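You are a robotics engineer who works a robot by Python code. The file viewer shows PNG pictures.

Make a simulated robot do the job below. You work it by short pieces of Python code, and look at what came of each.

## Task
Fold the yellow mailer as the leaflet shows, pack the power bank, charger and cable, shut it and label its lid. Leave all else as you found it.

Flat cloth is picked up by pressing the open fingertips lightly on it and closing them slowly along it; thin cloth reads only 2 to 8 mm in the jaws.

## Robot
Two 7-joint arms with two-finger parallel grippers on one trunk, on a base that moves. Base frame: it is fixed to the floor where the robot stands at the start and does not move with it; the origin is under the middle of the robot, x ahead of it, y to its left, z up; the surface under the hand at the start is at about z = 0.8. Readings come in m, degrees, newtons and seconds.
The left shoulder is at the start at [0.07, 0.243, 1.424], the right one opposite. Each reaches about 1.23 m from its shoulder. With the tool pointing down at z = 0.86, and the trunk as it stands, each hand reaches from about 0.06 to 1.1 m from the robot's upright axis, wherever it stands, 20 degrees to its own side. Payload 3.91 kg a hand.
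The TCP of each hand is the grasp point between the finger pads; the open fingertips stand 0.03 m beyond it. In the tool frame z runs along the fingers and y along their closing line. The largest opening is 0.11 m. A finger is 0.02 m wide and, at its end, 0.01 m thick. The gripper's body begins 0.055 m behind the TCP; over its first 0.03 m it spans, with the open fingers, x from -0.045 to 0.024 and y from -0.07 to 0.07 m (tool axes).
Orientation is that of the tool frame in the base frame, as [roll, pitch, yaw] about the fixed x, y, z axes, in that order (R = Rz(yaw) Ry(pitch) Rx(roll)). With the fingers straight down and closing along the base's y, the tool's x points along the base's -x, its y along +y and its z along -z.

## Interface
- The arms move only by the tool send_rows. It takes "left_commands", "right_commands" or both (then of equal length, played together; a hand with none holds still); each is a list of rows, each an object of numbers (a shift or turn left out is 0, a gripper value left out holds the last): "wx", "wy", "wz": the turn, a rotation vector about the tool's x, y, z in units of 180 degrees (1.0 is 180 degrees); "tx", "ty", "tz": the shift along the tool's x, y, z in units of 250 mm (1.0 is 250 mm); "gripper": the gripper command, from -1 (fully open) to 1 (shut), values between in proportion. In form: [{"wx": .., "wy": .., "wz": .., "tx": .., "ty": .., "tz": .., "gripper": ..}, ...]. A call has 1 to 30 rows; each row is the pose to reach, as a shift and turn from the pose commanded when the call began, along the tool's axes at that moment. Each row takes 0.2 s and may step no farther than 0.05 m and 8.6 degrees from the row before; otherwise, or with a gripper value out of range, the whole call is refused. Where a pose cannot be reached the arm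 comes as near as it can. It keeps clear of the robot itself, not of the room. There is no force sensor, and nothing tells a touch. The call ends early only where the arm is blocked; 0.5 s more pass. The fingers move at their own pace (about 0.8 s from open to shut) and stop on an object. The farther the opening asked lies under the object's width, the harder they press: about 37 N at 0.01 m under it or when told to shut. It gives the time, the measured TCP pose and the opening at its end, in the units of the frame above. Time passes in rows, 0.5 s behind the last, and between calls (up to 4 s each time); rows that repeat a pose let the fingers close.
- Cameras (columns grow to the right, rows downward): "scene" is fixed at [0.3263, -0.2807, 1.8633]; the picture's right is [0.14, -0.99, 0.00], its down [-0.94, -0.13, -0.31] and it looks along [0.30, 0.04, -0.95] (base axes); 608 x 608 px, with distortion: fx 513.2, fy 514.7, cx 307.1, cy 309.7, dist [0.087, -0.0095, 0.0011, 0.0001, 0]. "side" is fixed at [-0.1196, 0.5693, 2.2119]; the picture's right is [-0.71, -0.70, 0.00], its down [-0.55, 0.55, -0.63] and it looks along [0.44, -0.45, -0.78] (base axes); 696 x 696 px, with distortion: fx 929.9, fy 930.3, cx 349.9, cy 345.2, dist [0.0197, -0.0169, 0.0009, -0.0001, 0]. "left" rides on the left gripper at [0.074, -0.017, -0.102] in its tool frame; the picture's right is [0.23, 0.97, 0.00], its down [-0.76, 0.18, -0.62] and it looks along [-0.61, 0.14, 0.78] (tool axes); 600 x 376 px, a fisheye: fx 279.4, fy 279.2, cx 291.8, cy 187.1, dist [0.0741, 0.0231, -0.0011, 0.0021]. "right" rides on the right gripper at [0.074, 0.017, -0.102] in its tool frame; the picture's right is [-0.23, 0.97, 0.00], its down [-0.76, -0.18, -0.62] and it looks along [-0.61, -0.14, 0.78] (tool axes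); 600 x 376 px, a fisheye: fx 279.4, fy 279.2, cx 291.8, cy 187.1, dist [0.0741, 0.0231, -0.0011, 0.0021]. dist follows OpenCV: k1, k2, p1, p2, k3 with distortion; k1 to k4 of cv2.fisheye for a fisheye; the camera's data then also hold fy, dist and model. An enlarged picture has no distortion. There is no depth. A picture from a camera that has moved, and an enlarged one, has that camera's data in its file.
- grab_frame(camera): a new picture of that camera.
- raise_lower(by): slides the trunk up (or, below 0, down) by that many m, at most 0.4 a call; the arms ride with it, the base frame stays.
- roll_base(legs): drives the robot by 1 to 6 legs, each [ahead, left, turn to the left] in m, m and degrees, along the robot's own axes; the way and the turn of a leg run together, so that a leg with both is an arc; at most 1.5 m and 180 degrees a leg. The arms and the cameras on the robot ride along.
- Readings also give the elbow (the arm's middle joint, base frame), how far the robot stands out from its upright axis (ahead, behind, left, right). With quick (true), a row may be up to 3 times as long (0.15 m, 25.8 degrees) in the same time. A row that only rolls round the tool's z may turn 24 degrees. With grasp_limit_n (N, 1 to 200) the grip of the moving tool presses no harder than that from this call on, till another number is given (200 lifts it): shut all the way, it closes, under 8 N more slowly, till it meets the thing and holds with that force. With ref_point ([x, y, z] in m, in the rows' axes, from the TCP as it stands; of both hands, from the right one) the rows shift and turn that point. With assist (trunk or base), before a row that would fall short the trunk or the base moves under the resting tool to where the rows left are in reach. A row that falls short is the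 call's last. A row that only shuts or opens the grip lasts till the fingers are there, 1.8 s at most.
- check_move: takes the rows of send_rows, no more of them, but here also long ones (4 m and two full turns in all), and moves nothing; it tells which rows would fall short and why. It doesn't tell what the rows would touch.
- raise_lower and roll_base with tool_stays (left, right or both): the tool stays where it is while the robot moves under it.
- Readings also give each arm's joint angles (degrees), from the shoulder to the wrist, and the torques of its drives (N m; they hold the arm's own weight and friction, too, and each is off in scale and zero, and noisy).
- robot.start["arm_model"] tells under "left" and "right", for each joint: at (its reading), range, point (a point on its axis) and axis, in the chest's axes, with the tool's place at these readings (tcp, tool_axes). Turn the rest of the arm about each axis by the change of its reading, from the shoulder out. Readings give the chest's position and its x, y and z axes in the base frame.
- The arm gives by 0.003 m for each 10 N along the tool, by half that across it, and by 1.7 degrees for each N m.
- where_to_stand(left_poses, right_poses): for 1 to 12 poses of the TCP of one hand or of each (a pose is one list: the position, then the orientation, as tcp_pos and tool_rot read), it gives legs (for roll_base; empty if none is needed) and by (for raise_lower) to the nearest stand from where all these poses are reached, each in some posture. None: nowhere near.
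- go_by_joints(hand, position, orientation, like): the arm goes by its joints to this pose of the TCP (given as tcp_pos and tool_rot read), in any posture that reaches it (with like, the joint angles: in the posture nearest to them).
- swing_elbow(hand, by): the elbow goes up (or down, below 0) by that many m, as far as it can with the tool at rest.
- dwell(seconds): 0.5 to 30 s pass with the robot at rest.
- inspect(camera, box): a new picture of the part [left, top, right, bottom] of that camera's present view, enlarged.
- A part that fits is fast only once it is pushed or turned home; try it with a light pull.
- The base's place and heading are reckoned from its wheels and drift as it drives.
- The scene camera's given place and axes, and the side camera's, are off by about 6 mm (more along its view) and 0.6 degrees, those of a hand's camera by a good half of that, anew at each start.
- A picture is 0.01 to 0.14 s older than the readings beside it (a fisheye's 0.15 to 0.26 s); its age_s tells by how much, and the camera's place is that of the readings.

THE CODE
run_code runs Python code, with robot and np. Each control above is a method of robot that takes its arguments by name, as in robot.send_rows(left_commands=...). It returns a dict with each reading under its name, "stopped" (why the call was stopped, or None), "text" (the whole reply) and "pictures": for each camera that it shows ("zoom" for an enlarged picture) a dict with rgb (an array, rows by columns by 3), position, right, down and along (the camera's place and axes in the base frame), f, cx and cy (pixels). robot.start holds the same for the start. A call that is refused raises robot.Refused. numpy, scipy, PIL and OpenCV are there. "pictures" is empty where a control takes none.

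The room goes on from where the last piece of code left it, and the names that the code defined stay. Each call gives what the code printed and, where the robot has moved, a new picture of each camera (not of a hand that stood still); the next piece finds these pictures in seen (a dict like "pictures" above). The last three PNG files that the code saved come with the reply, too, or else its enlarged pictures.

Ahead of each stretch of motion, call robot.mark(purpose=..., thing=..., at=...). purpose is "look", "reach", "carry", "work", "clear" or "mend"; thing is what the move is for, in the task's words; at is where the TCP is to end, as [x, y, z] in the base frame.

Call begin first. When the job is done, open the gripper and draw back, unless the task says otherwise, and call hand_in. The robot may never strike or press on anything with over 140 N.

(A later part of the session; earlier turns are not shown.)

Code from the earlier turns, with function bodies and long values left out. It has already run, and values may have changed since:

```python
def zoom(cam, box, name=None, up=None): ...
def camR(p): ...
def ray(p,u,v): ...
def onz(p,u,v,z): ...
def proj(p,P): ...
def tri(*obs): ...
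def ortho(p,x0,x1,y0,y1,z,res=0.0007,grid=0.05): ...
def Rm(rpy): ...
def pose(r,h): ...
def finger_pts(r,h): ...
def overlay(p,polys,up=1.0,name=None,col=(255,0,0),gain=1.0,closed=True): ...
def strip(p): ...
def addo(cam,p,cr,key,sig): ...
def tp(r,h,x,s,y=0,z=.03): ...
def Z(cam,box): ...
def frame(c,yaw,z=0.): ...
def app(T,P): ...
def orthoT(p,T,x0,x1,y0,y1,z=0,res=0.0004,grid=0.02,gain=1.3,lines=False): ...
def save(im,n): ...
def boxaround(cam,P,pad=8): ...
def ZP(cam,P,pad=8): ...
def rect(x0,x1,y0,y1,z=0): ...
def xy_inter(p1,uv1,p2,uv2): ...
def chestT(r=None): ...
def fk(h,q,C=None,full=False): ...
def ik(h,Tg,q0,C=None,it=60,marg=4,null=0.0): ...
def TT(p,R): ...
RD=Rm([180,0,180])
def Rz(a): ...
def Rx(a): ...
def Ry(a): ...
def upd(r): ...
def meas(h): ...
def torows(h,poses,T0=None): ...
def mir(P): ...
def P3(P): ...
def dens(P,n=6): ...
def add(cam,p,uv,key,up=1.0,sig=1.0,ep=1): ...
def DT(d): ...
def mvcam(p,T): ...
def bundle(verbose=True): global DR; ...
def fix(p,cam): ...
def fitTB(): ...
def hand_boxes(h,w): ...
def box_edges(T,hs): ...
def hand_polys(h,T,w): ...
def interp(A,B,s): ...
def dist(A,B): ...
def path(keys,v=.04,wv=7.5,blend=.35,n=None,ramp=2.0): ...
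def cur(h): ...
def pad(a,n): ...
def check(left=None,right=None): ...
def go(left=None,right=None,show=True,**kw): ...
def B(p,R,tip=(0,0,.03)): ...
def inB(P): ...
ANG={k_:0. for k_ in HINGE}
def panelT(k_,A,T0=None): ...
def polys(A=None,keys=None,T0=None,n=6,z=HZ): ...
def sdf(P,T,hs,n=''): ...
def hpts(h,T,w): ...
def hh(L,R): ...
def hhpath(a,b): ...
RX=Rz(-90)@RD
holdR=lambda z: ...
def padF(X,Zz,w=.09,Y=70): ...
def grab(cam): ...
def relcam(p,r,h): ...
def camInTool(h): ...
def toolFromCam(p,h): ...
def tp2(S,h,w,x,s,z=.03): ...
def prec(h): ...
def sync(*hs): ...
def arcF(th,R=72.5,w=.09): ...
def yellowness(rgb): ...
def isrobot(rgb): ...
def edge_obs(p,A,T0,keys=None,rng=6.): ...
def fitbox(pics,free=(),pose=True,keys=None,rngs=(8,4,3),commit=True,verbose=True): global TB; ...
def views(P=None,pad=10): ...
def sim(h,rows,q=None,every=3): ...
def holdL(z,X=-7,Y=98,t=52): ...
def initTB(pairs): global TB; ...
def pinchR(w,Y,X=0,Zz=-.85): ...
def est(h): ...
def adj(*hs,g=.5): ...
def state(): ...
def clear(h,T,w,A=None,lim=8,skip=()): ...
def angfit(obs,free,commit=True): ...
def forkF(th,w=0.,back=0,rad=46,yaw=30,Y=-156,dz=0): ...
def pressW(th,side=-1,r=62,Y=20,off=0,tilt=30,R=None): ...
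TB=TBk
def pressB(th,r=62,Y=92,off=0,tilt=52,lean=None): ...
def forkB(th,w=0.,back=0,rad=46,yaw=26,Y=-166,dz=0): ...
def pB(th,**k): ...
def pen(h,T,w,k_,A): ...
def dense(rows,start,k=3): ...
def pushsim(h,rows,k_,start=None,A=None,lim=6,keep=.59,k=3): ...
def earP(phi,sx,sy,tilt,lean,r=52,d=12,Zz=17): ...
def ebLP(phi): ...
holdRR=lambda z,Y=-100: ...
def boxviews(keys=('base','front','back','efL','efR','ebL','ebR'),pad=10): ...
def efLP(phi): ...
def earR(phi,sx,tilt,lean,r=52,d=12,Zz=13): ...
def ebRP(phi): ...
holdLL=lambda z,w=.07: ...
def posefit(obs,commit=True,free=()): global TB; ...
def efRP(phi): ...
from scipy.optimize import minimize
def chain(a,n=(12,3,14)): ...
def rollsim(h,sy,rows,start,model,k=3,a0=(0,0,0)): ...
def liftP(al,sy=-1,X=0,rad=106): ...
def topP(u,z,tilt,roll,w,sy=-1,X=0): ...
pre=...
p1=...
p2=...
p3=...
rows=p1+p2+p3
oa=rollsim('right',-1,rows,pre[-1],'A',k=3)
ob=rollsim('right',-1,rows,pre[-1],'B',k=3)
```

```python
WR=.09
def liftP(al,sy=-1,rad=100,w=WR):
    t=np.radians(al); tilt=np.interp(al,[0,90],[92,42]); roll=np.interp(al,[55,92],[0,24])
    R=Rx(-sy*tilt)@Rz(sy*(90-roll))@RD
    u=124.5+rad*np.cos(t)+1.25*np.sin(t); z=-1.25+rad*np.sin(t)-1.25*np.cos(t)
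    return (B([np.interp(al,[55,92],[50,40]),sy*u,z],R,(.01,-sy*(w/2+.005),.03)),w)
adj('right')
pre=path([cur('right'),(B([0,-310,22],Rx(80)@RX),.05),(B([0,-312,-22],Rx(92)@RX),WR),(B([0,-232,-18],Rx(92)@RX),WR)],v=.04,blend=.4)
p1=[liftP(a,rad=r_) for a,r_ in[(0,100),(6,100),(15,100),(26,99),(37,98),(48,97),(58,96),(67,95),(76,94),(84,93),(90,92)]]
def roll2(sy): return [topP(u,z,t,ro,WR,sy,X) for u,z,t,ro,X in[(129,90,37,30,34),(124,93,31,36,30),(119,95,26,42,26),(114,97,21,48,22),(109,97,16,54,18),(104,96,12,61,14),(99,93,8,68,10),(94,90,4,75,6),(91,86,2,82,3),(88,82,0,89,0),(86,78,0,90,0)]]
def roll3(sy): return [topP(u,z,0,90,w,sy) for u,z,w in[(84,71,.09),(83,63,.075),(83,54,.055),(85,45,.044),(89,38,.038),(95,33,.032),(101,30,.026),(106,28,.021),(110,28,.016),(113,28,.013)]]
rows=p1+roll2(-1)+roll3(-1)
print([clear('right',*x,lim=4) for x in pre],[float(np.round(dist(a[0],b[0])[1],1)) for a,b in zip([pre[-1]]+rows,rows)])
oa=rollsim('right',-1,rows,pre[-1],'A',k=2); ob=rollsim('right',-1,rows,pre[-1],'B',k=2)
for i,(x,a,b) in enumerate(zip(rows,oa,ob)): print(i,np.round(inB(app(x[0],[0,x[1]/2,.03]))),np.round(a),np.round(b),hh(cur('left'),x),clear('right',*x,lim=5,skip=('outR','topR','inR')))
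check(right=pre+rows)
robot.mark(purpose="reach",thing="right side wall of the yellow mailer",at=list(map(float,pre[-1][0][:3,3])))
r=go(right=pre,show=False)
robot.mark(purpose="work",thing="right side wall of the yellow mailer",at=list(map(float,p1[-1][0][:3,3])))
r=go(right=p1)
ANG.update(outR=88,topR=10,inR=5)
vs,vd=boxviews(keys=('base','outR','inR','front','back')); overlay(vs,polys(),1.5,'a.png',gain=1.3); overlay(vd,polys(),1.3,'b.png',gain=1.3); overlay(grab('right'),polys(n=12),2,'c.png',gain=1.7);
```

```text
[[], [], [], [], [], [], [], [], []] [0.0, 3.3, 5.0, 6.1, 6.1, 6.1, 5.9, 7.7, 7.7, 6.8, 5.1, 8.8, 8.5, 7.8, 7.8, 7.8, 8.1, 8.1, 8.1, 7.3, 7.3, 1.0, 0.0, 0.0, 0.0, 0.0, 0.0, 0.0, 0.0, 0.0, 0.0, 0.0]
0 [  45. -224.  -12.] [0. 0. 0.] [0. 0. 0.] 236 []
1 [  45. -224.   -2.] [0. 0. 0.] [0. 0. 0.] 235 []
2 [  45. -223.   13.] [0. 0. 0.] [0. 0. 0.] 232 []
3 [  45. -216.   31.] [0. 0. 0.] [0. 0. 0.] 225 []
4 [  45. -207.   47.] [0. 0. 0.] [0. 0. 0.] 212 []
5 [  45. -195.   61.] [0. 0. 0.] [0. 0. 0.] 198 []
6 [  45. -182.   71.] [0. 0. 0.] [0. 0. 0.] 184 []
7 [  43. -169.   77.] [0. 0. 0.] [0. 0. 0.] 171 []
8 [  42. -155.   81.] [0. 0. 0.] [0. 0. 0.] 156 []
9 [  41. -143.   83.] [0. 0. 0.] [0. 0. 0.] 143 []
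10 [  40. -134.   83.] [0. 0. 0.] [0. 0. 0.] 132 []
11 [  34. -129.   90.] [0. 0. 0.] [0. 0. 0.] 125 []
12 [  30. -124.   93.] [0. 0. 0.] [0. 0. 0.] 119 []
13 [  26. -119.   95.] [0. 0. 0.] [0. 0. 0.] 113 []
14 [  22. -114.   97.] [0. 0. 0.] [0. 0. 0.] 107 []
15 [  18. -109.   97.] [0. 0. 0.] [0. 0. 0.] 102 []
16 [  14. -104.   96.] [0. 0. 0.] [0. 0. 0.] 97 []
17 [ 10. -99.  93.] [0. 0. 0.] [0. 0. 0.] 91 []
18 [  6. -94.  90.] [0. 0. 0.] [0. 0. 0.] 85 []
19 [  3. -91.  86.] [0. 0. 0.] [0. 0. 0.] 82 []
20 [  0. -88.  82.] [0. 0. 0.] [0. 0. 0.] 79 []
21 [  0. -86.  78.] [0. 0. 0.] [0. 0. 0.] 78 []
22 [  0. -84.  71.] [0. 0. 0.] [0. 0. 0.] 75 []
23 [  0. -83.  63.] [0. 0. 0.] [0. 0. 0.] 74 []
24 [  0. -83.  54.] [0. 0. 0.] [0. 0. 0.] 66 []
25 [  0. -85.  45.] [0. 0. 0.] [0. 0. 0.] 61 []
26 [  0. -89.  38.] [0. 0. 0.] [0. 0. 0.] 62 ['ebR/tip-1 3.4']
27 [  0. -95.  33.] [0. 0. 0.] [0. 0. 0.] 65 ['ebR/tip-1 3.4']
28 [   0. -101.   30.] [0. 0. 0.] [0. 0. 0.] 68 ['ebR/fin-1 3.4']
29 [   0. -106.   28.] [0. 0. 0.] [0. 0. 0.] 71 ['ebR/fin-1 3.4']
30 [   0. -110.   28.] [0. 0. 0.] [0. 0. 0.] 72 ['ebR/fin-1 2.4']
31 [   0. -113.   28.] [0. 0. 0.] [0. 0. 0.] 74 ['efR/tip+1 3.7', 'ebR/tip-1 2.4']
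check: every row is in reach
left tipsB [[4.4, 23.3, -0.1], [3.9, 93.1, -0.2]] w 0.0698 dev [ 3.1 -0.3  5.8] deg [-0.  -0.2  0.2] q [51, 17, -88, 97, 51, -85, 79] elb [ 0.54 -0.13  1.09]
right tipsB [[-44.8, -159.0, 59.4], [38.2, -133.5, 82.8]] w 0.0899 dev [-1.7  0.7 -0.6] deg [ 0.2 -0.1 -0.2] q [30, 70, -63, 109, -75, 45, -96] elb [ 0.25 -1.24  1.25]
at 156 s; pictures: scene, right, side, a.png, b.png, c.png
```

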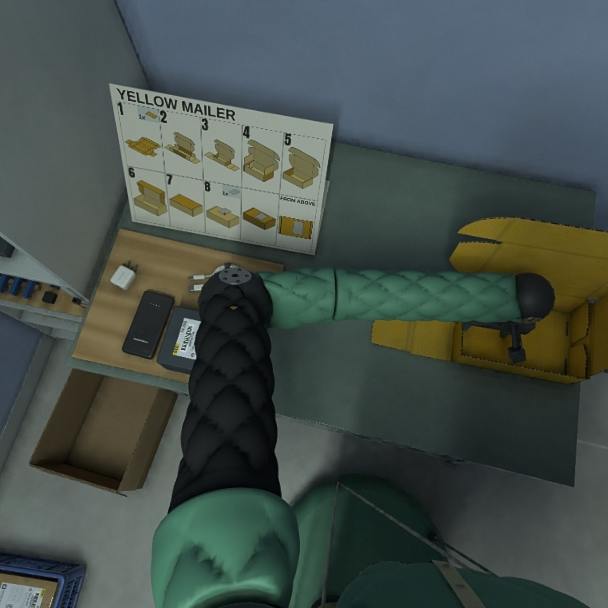

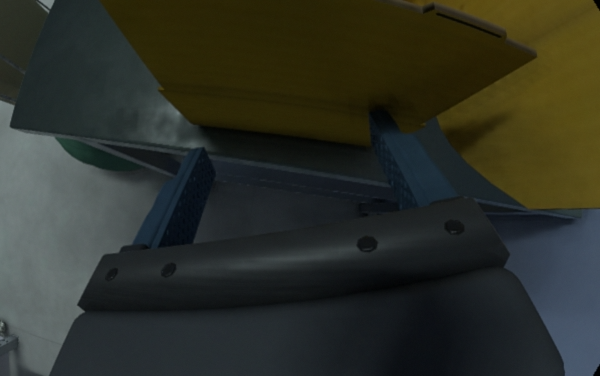

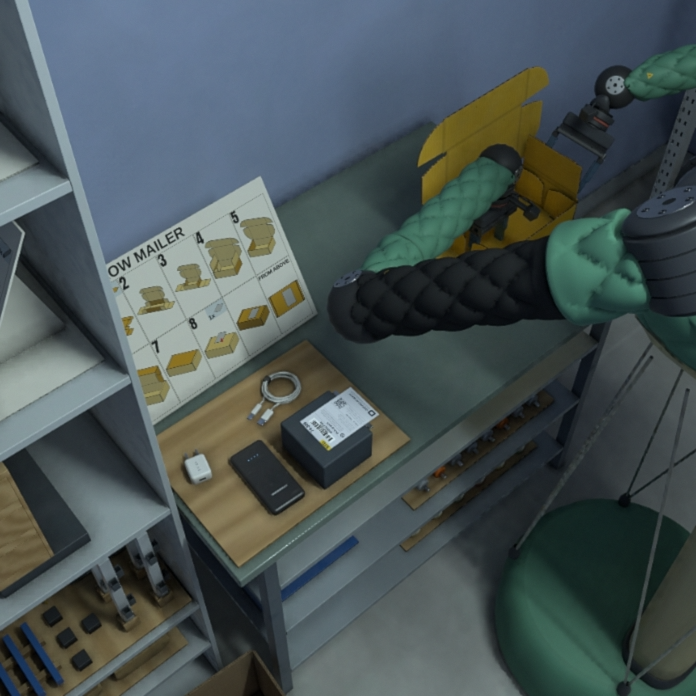

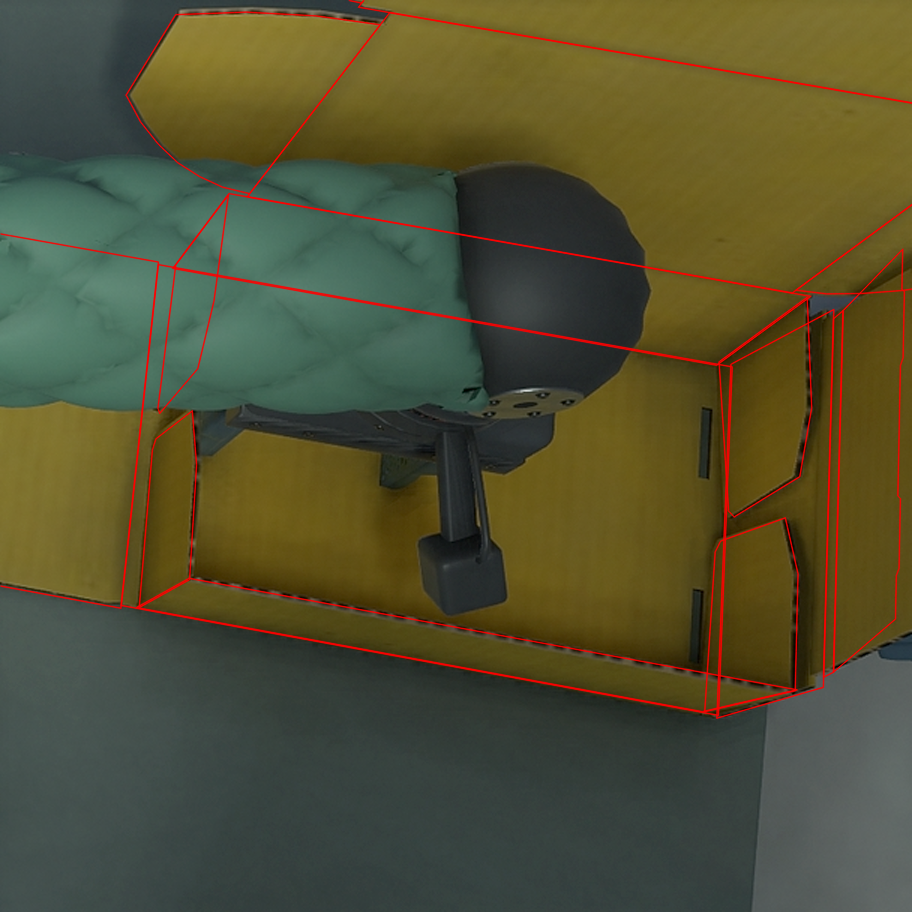

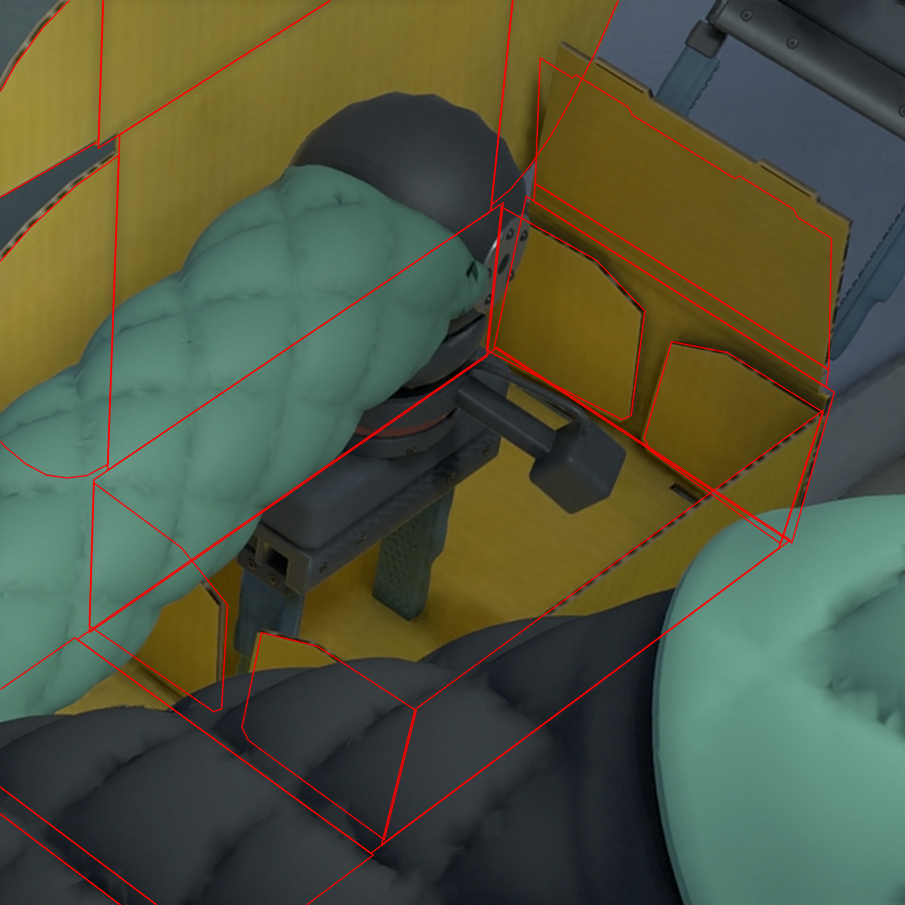

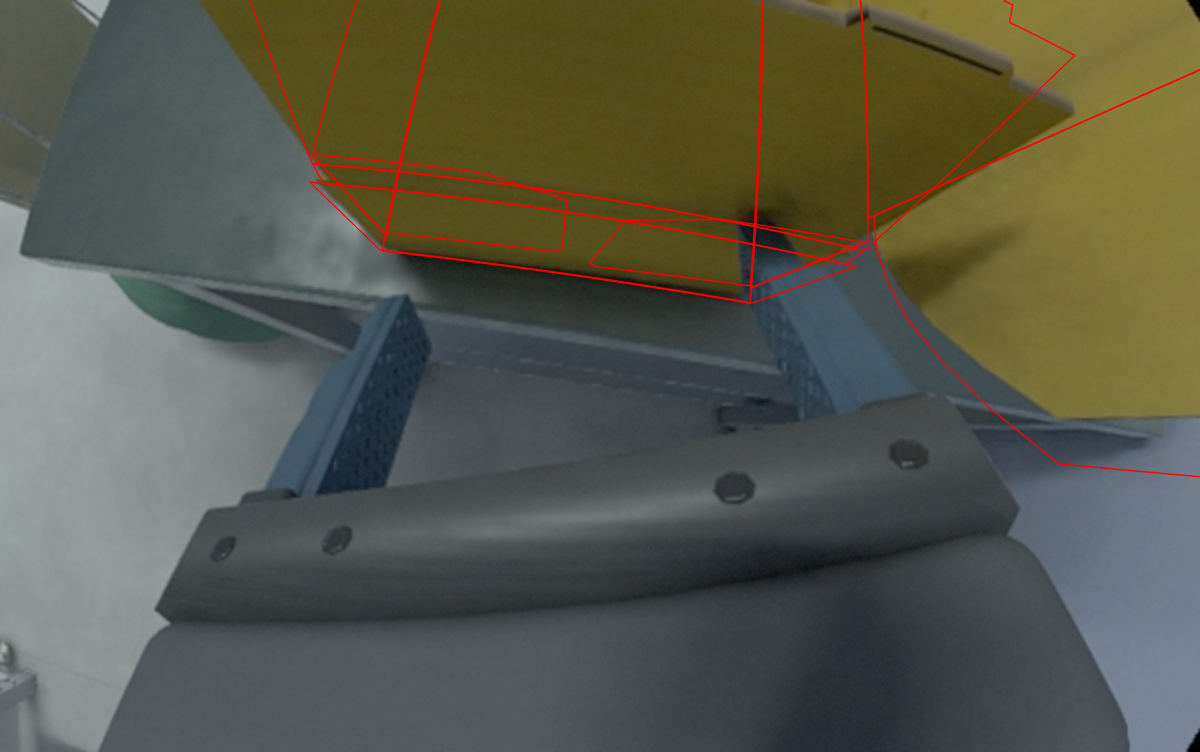

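```python
def roll2(sy): return [topP(u,z,t,ro,WR,sy,X) for u,z,t,ro,X in[(130,91,38,29,35),(127,97,33,35,31),(122,101,28,41,27),(116,104,23,47,23),(109,104,18,53,19),(103,102,14,60,15),(97,99,10,67,11),(92,95,6,74,7),(88,90,3,81,4),(85,84,1,87,1),(83,78,0,90,0),(82,74,0,90,0)]]
p2=roll2(-1)
print([float(np.round(dist(a[0],b[0])[1],1)) for a,b in zip([cur('right')]+p2,p2)])
robot.mark(purpose="work",thing="right side wall of the yellow mailer",at=list(map(float,p2[-1][0][:3,3])))
r=go(right=p2)
ANG.update(outR=92,topR=65,inR=35)
vs,vd=boxviews(keys=('base','outR','inR','front','back')); overlay(vs,polys(),1.5,'a.png',gain=1.3); overlay(vd,polys(),1.3,'b.png',gain=1.3); overlay(grab('right'),polys(n=12),2,'c.png',gain=1.7);
```

```text
[7.5, 7.8, 7.8, 7.8, 7.8, 8.1, 8.1, 8.1, 7.6, 6.3, 3.2, 0.0]
left tipsB [[4.3, 23.2, -0.1], [3.9, 93.0, -0.2]] w 0.0698 dev [ 3.  -0.5  5.9] deg [-0.  -0.2  0.2] q [51, 16, -88, 97, 51, -85, 79] elb [ 0.54 -0.13  1.09]
right tipsB [[-0.9, -172.6, 75.8], [-0.5, -82.8, 76.0]] w 0.0898 dev [-0.7 -0.7  1.9] deg [ 0.1 -0.  -0.3] q [46, 62, -76, 118, -121, 77, -120] elb [ 0.34 -1.19  1.23]
at 159 s; pictures: scene, right, side, a.png, b.png, c.png
```

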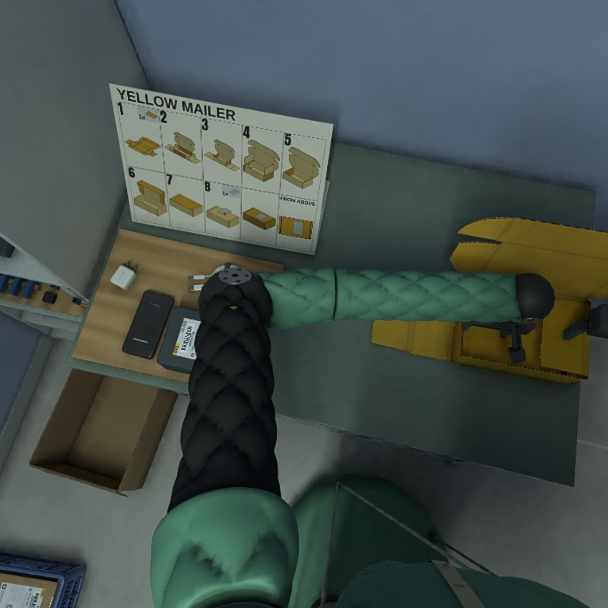

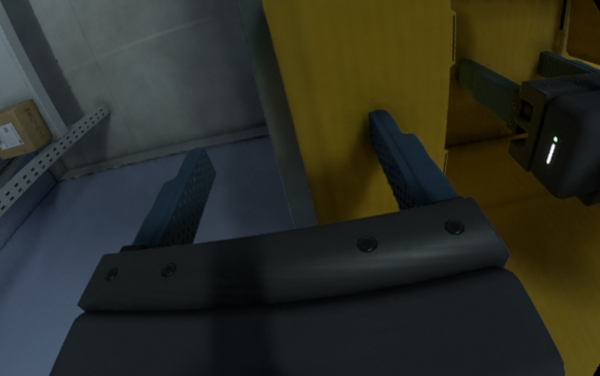

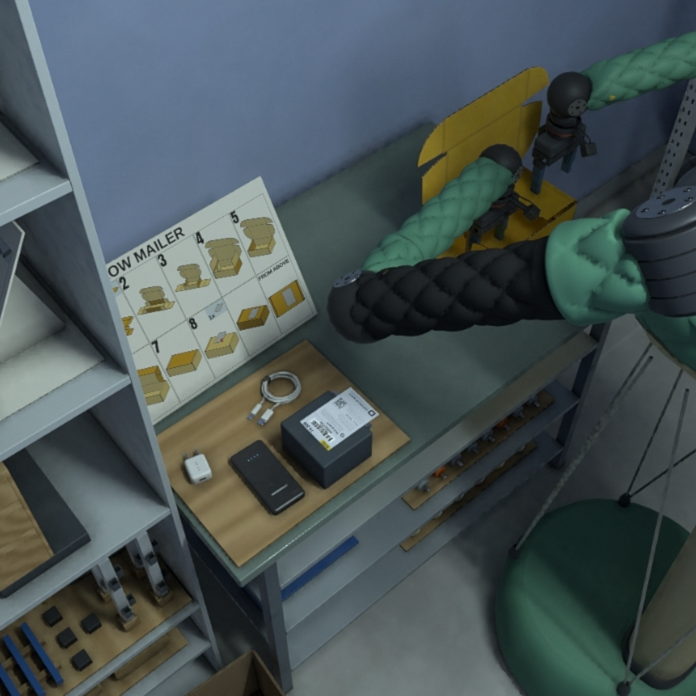

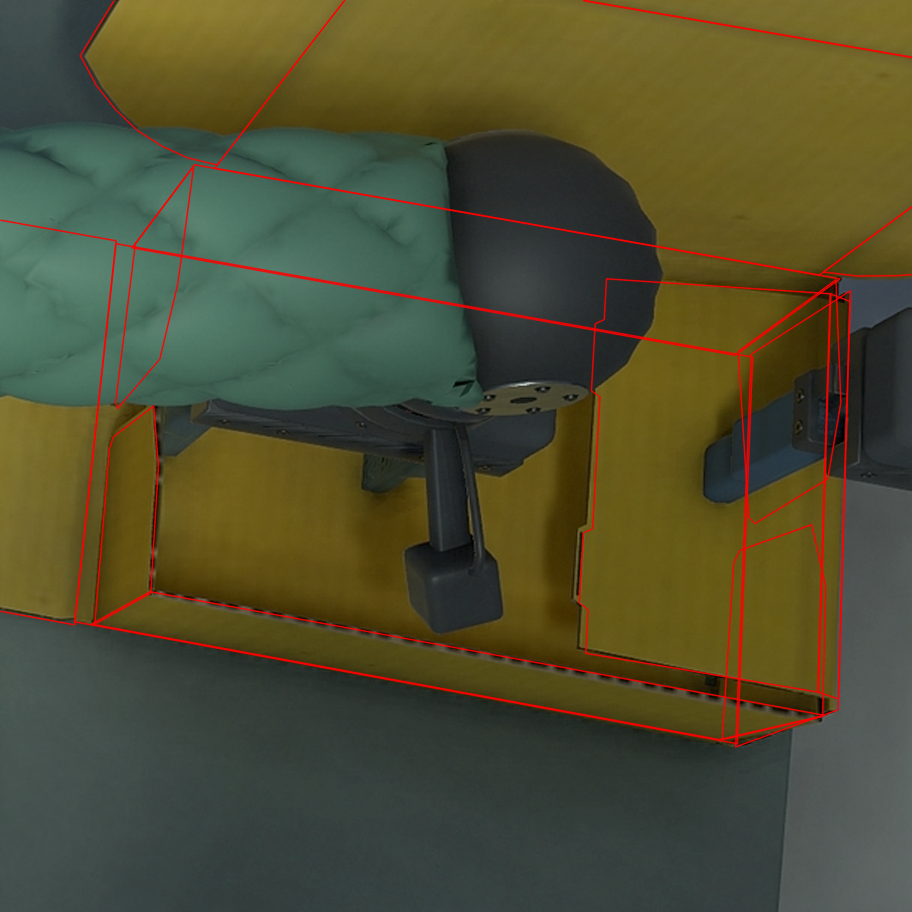

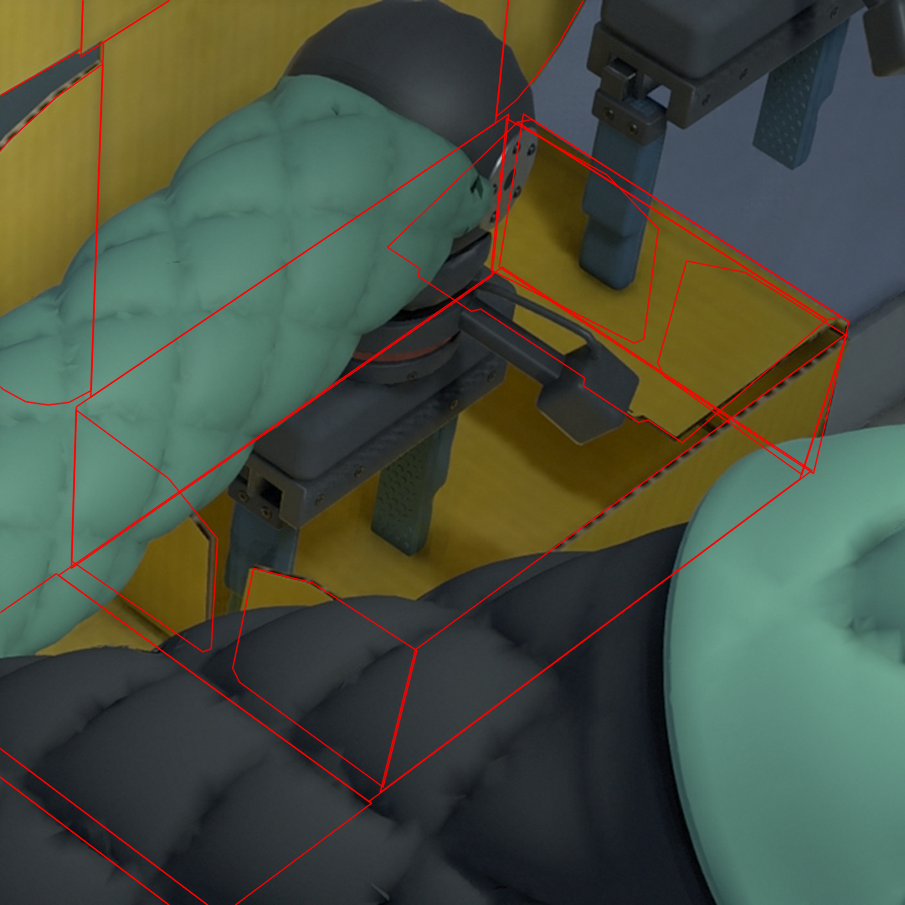

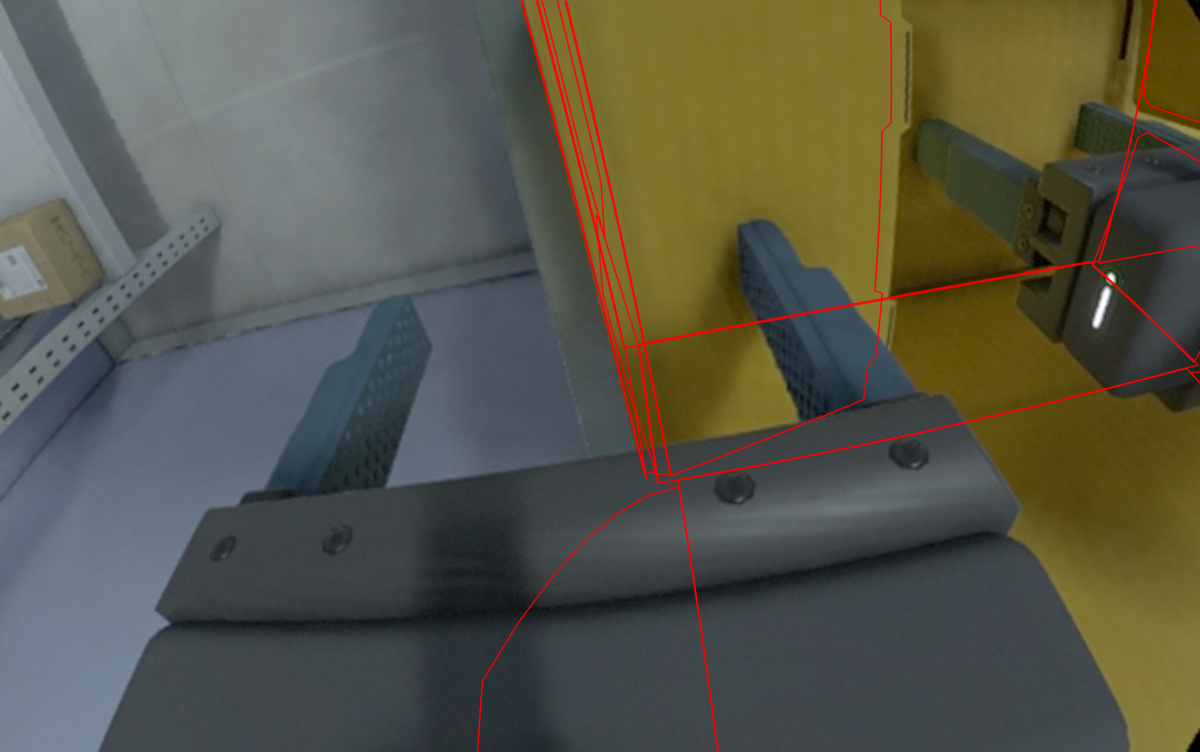

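```python
def roll3(sy): return [topP(u,z,0,90,w,sy) for u,z,w in[(81,67,.08),(81,59,.065),(82,51,.052),(84,44,.045),(88,38,.039),(94,33,.033),(100,30,.027),(105,28,.022),(109,28,.017),(113,28,.013),(113,28,.013)]]
p3=roll3(-1)
robot.mark(purpose="work",thing="right inner wall of the yellow mailer",at=list(map(float,p3[-1][0][:3,3])))
r=go(right=p3); print(r['text'][:60])
ANG.update(outR=90,topR=90,inR=90)
P=np.concatenate(polys(keys=('outR','inR'))); vs,vd=ZP('scene',P),ZP('side',P)
overlay(vs,polys(keys=('base','outR','topR','inR')),1.5,'a.png',gain=1.5); overlay(vd,[],1.3,'b.png',gain=1.5); overlay(Z('right',[150,0,450,300]),polys(n=12,keys=('base','outR','topR','inR')),1.6,'c.png',gain=1.7);
```

```text
left tipsB [[4.3, 23.2, -0.1], [3.9, 93.0, -0.2]] w 0.0698 dev [ 3.  -0.4  5.8] deg [-0.1 -0.2  0.2] q [51, 16, -88, 97, 51, -85, 79] elb [ 0.54 -0.13  1.09]
right tipsB [[-0.7, -126.5, 33.5], [-0.7, -105.6, 34.0]] w 0.0209 dev [-0.6  2.7  5.7] deg [ 1.5  0.1 -0. ] q [44, 59, -77, 115, -122, 74, -120] elb [ 0.34 -1.18  1.21]
clock: 161.6
left_tcp_pos: [0.6516, -0.6218, 0.8316]
left_to
at 162 s; pictures: scene, right, side, a.png, b.png, c.png
```

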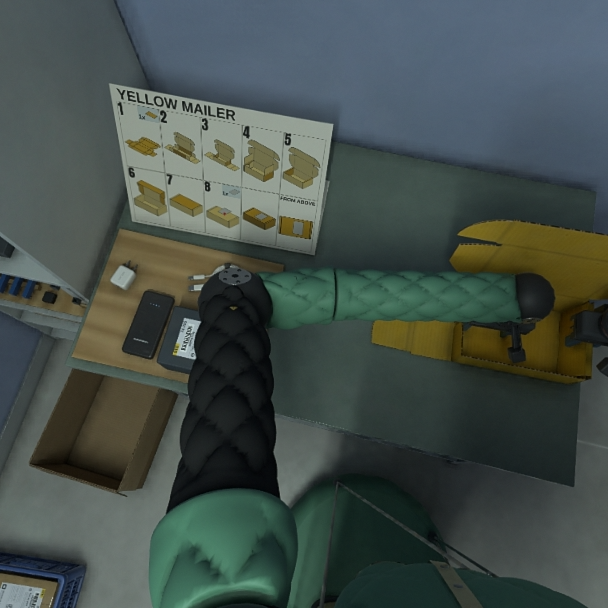

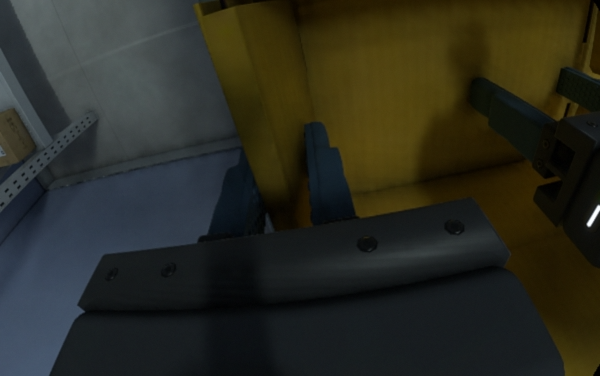

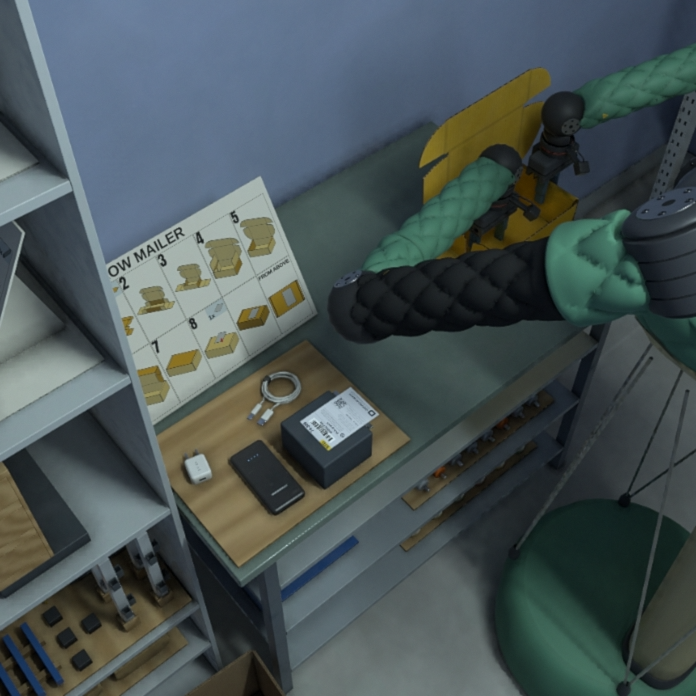

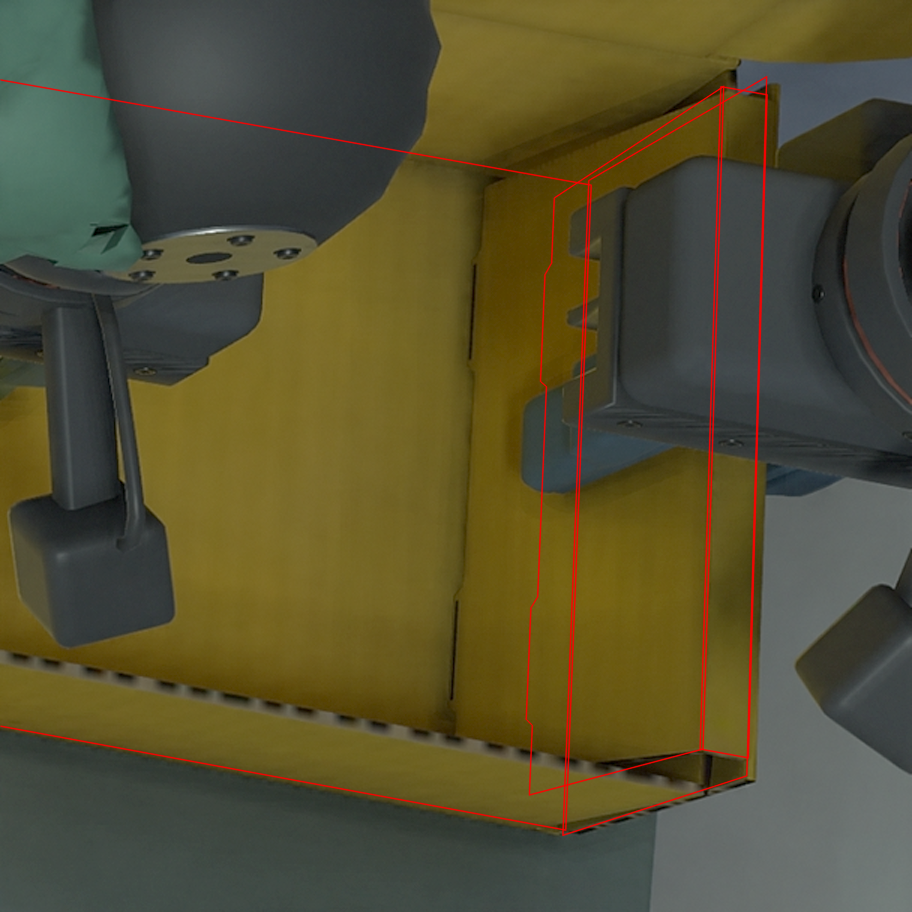

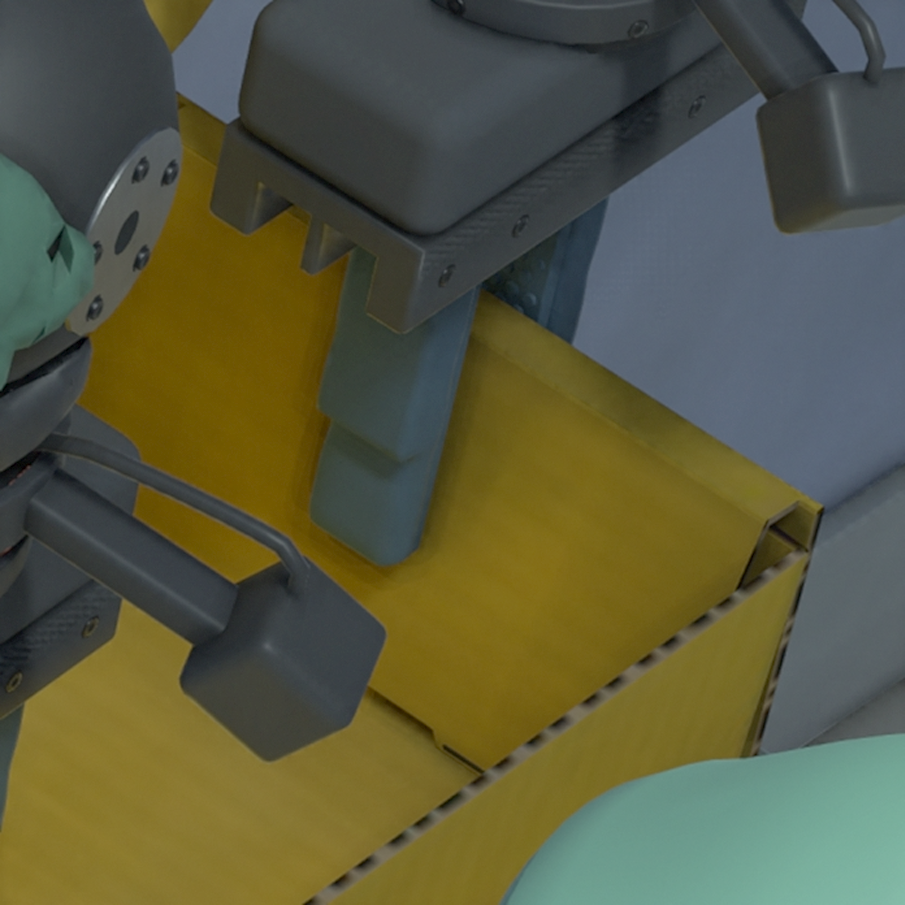

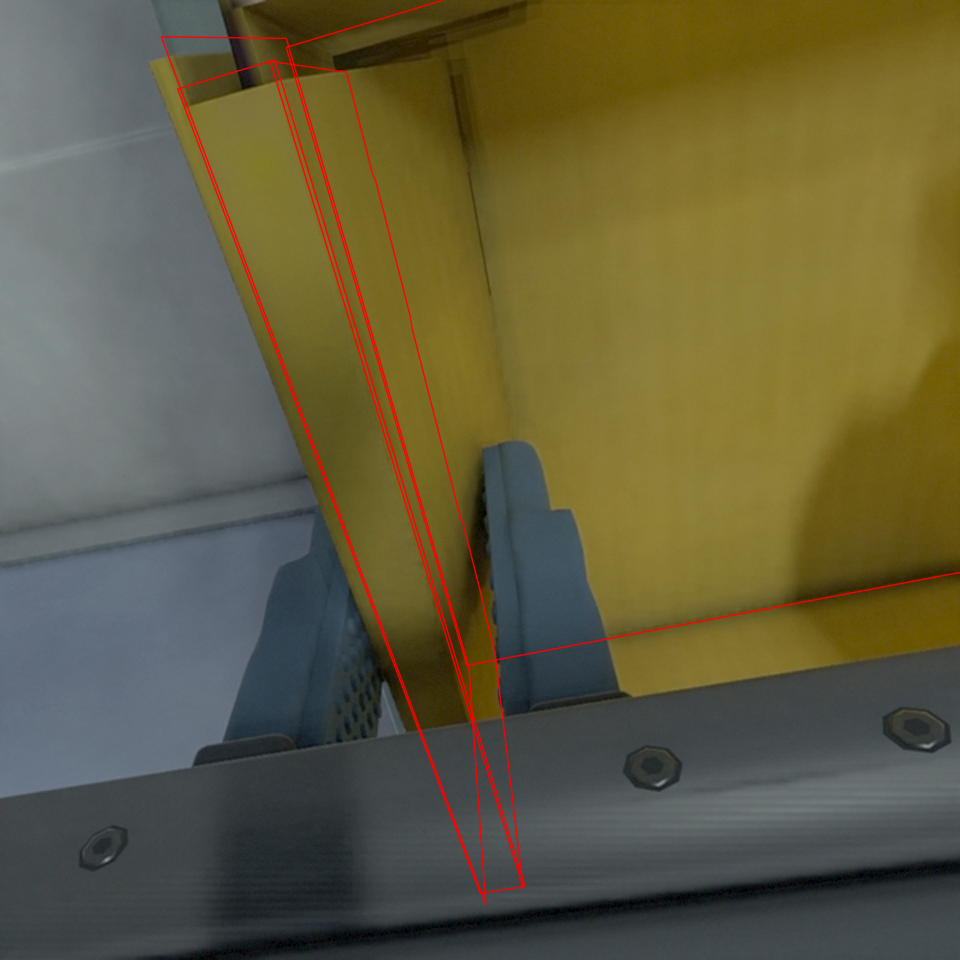

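```python
p=[topP(113,z,0,90,.013) for z in(31,34,36,37,37)]
r=go(right=p)
vs,vd=ZP('scene',P),ZP('side',P)
overlay(vs,polys(keys=('base','outR','topR','inR')),1.5,'a.png',gain=1.5); overlay(vd,[],1.3,'b.png',gain=1.5);
```

```text
left tipsB [[3.8, 22.1, 0.8], [3.3, 91.9, 0.7]] w 0.0698 dev [ 2.5 -1.5  6.8] deg [-0.1 -0.1  0.2] q [51, 16, -88, 97, 51, -85, 79] elb [ 0.54 -0.14  1.09]
right tipsB [[-1.8, -127.6, 35.2], [-1.7, -112.6, 35.3]] w 0.015 dev [-1.7 -0.8 -1.7] deg [ 0.4  0.1 -0.1] q [44, 59, -77, 115, -123, 75, -120] elb [ 0.35 -1.19  1.21]
at 163 s; pictures: scene, right, side, a.png, b.png
```

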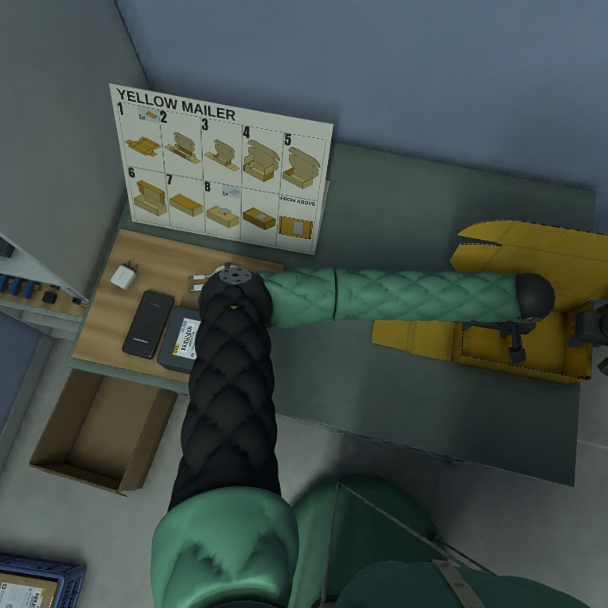

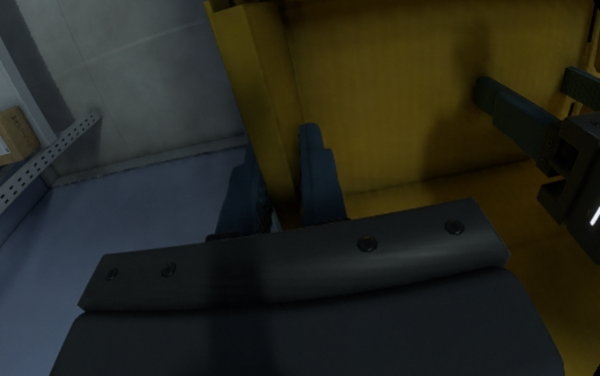

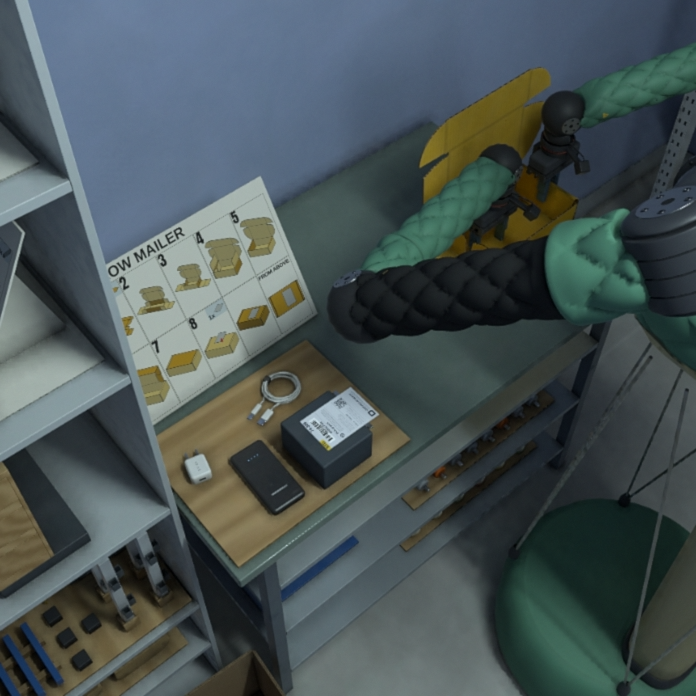

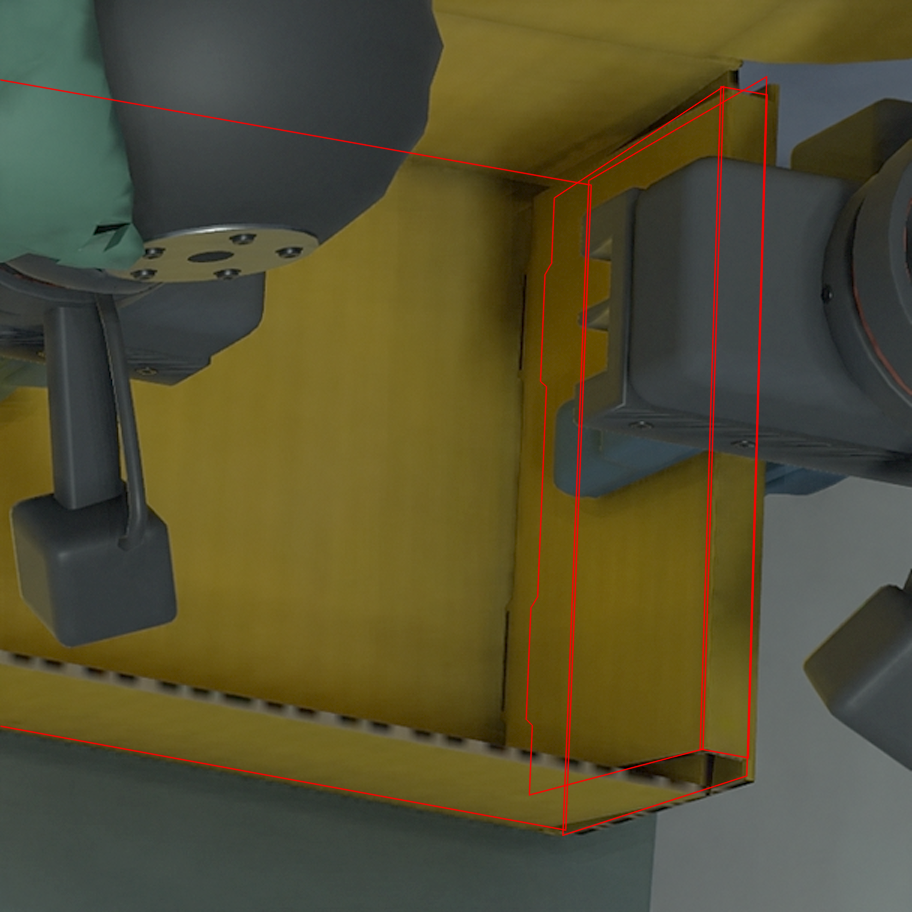

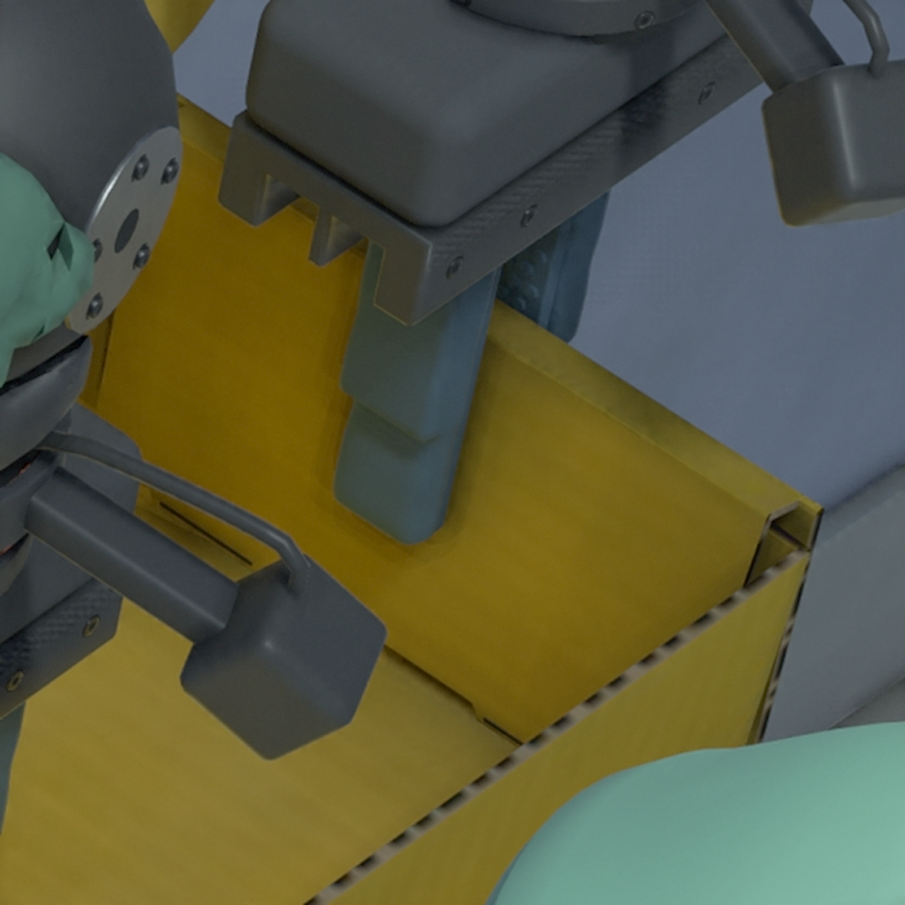

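```python
def pinP(uc,z,w,sy=-1,X=0,tilt=0): return (B([X,sy*uc,z],Rx(-sy*tilt)@RD),w)
p=[pinP(120.5,36.5,.0095),pinP(120.5,36.5,.0095),pinP(120.5,36,.0095)]
r=go(right=p)
vs,vd=ZP('scene',P),ZP('side',P)
overlay(vs,polys(keys=('base','outR','topR','inR')),1.5,'a.png',gain=1.5); overlay(vd,[],1.3,'b.png',gain=1.5);
```

```text
left tipsB [[3.8, 22.0, 0.8], [3.4, 91.8, 0.7]] w 0.0698 dev [ 2.5 -1.6  6.8] deg [-0.1 -0.1  0.2] q [51, 16, -88, 97, 51, -85, 79] elb [ 0.54 -0.14  1.09]
right tipsB [[-0.8, -127.1, 36.2], [-0.7, -114.7, 36.2]] w 0.0124 dev [-0.7 -0.5  0.2] deg [ 0.   0.  -0.2] q [44, 59, -77, 115, -123, 75, -120] elb [ 0.35 -1.19  1.21]
at 164 s; pictures: scene, side, a.png, b.png
```

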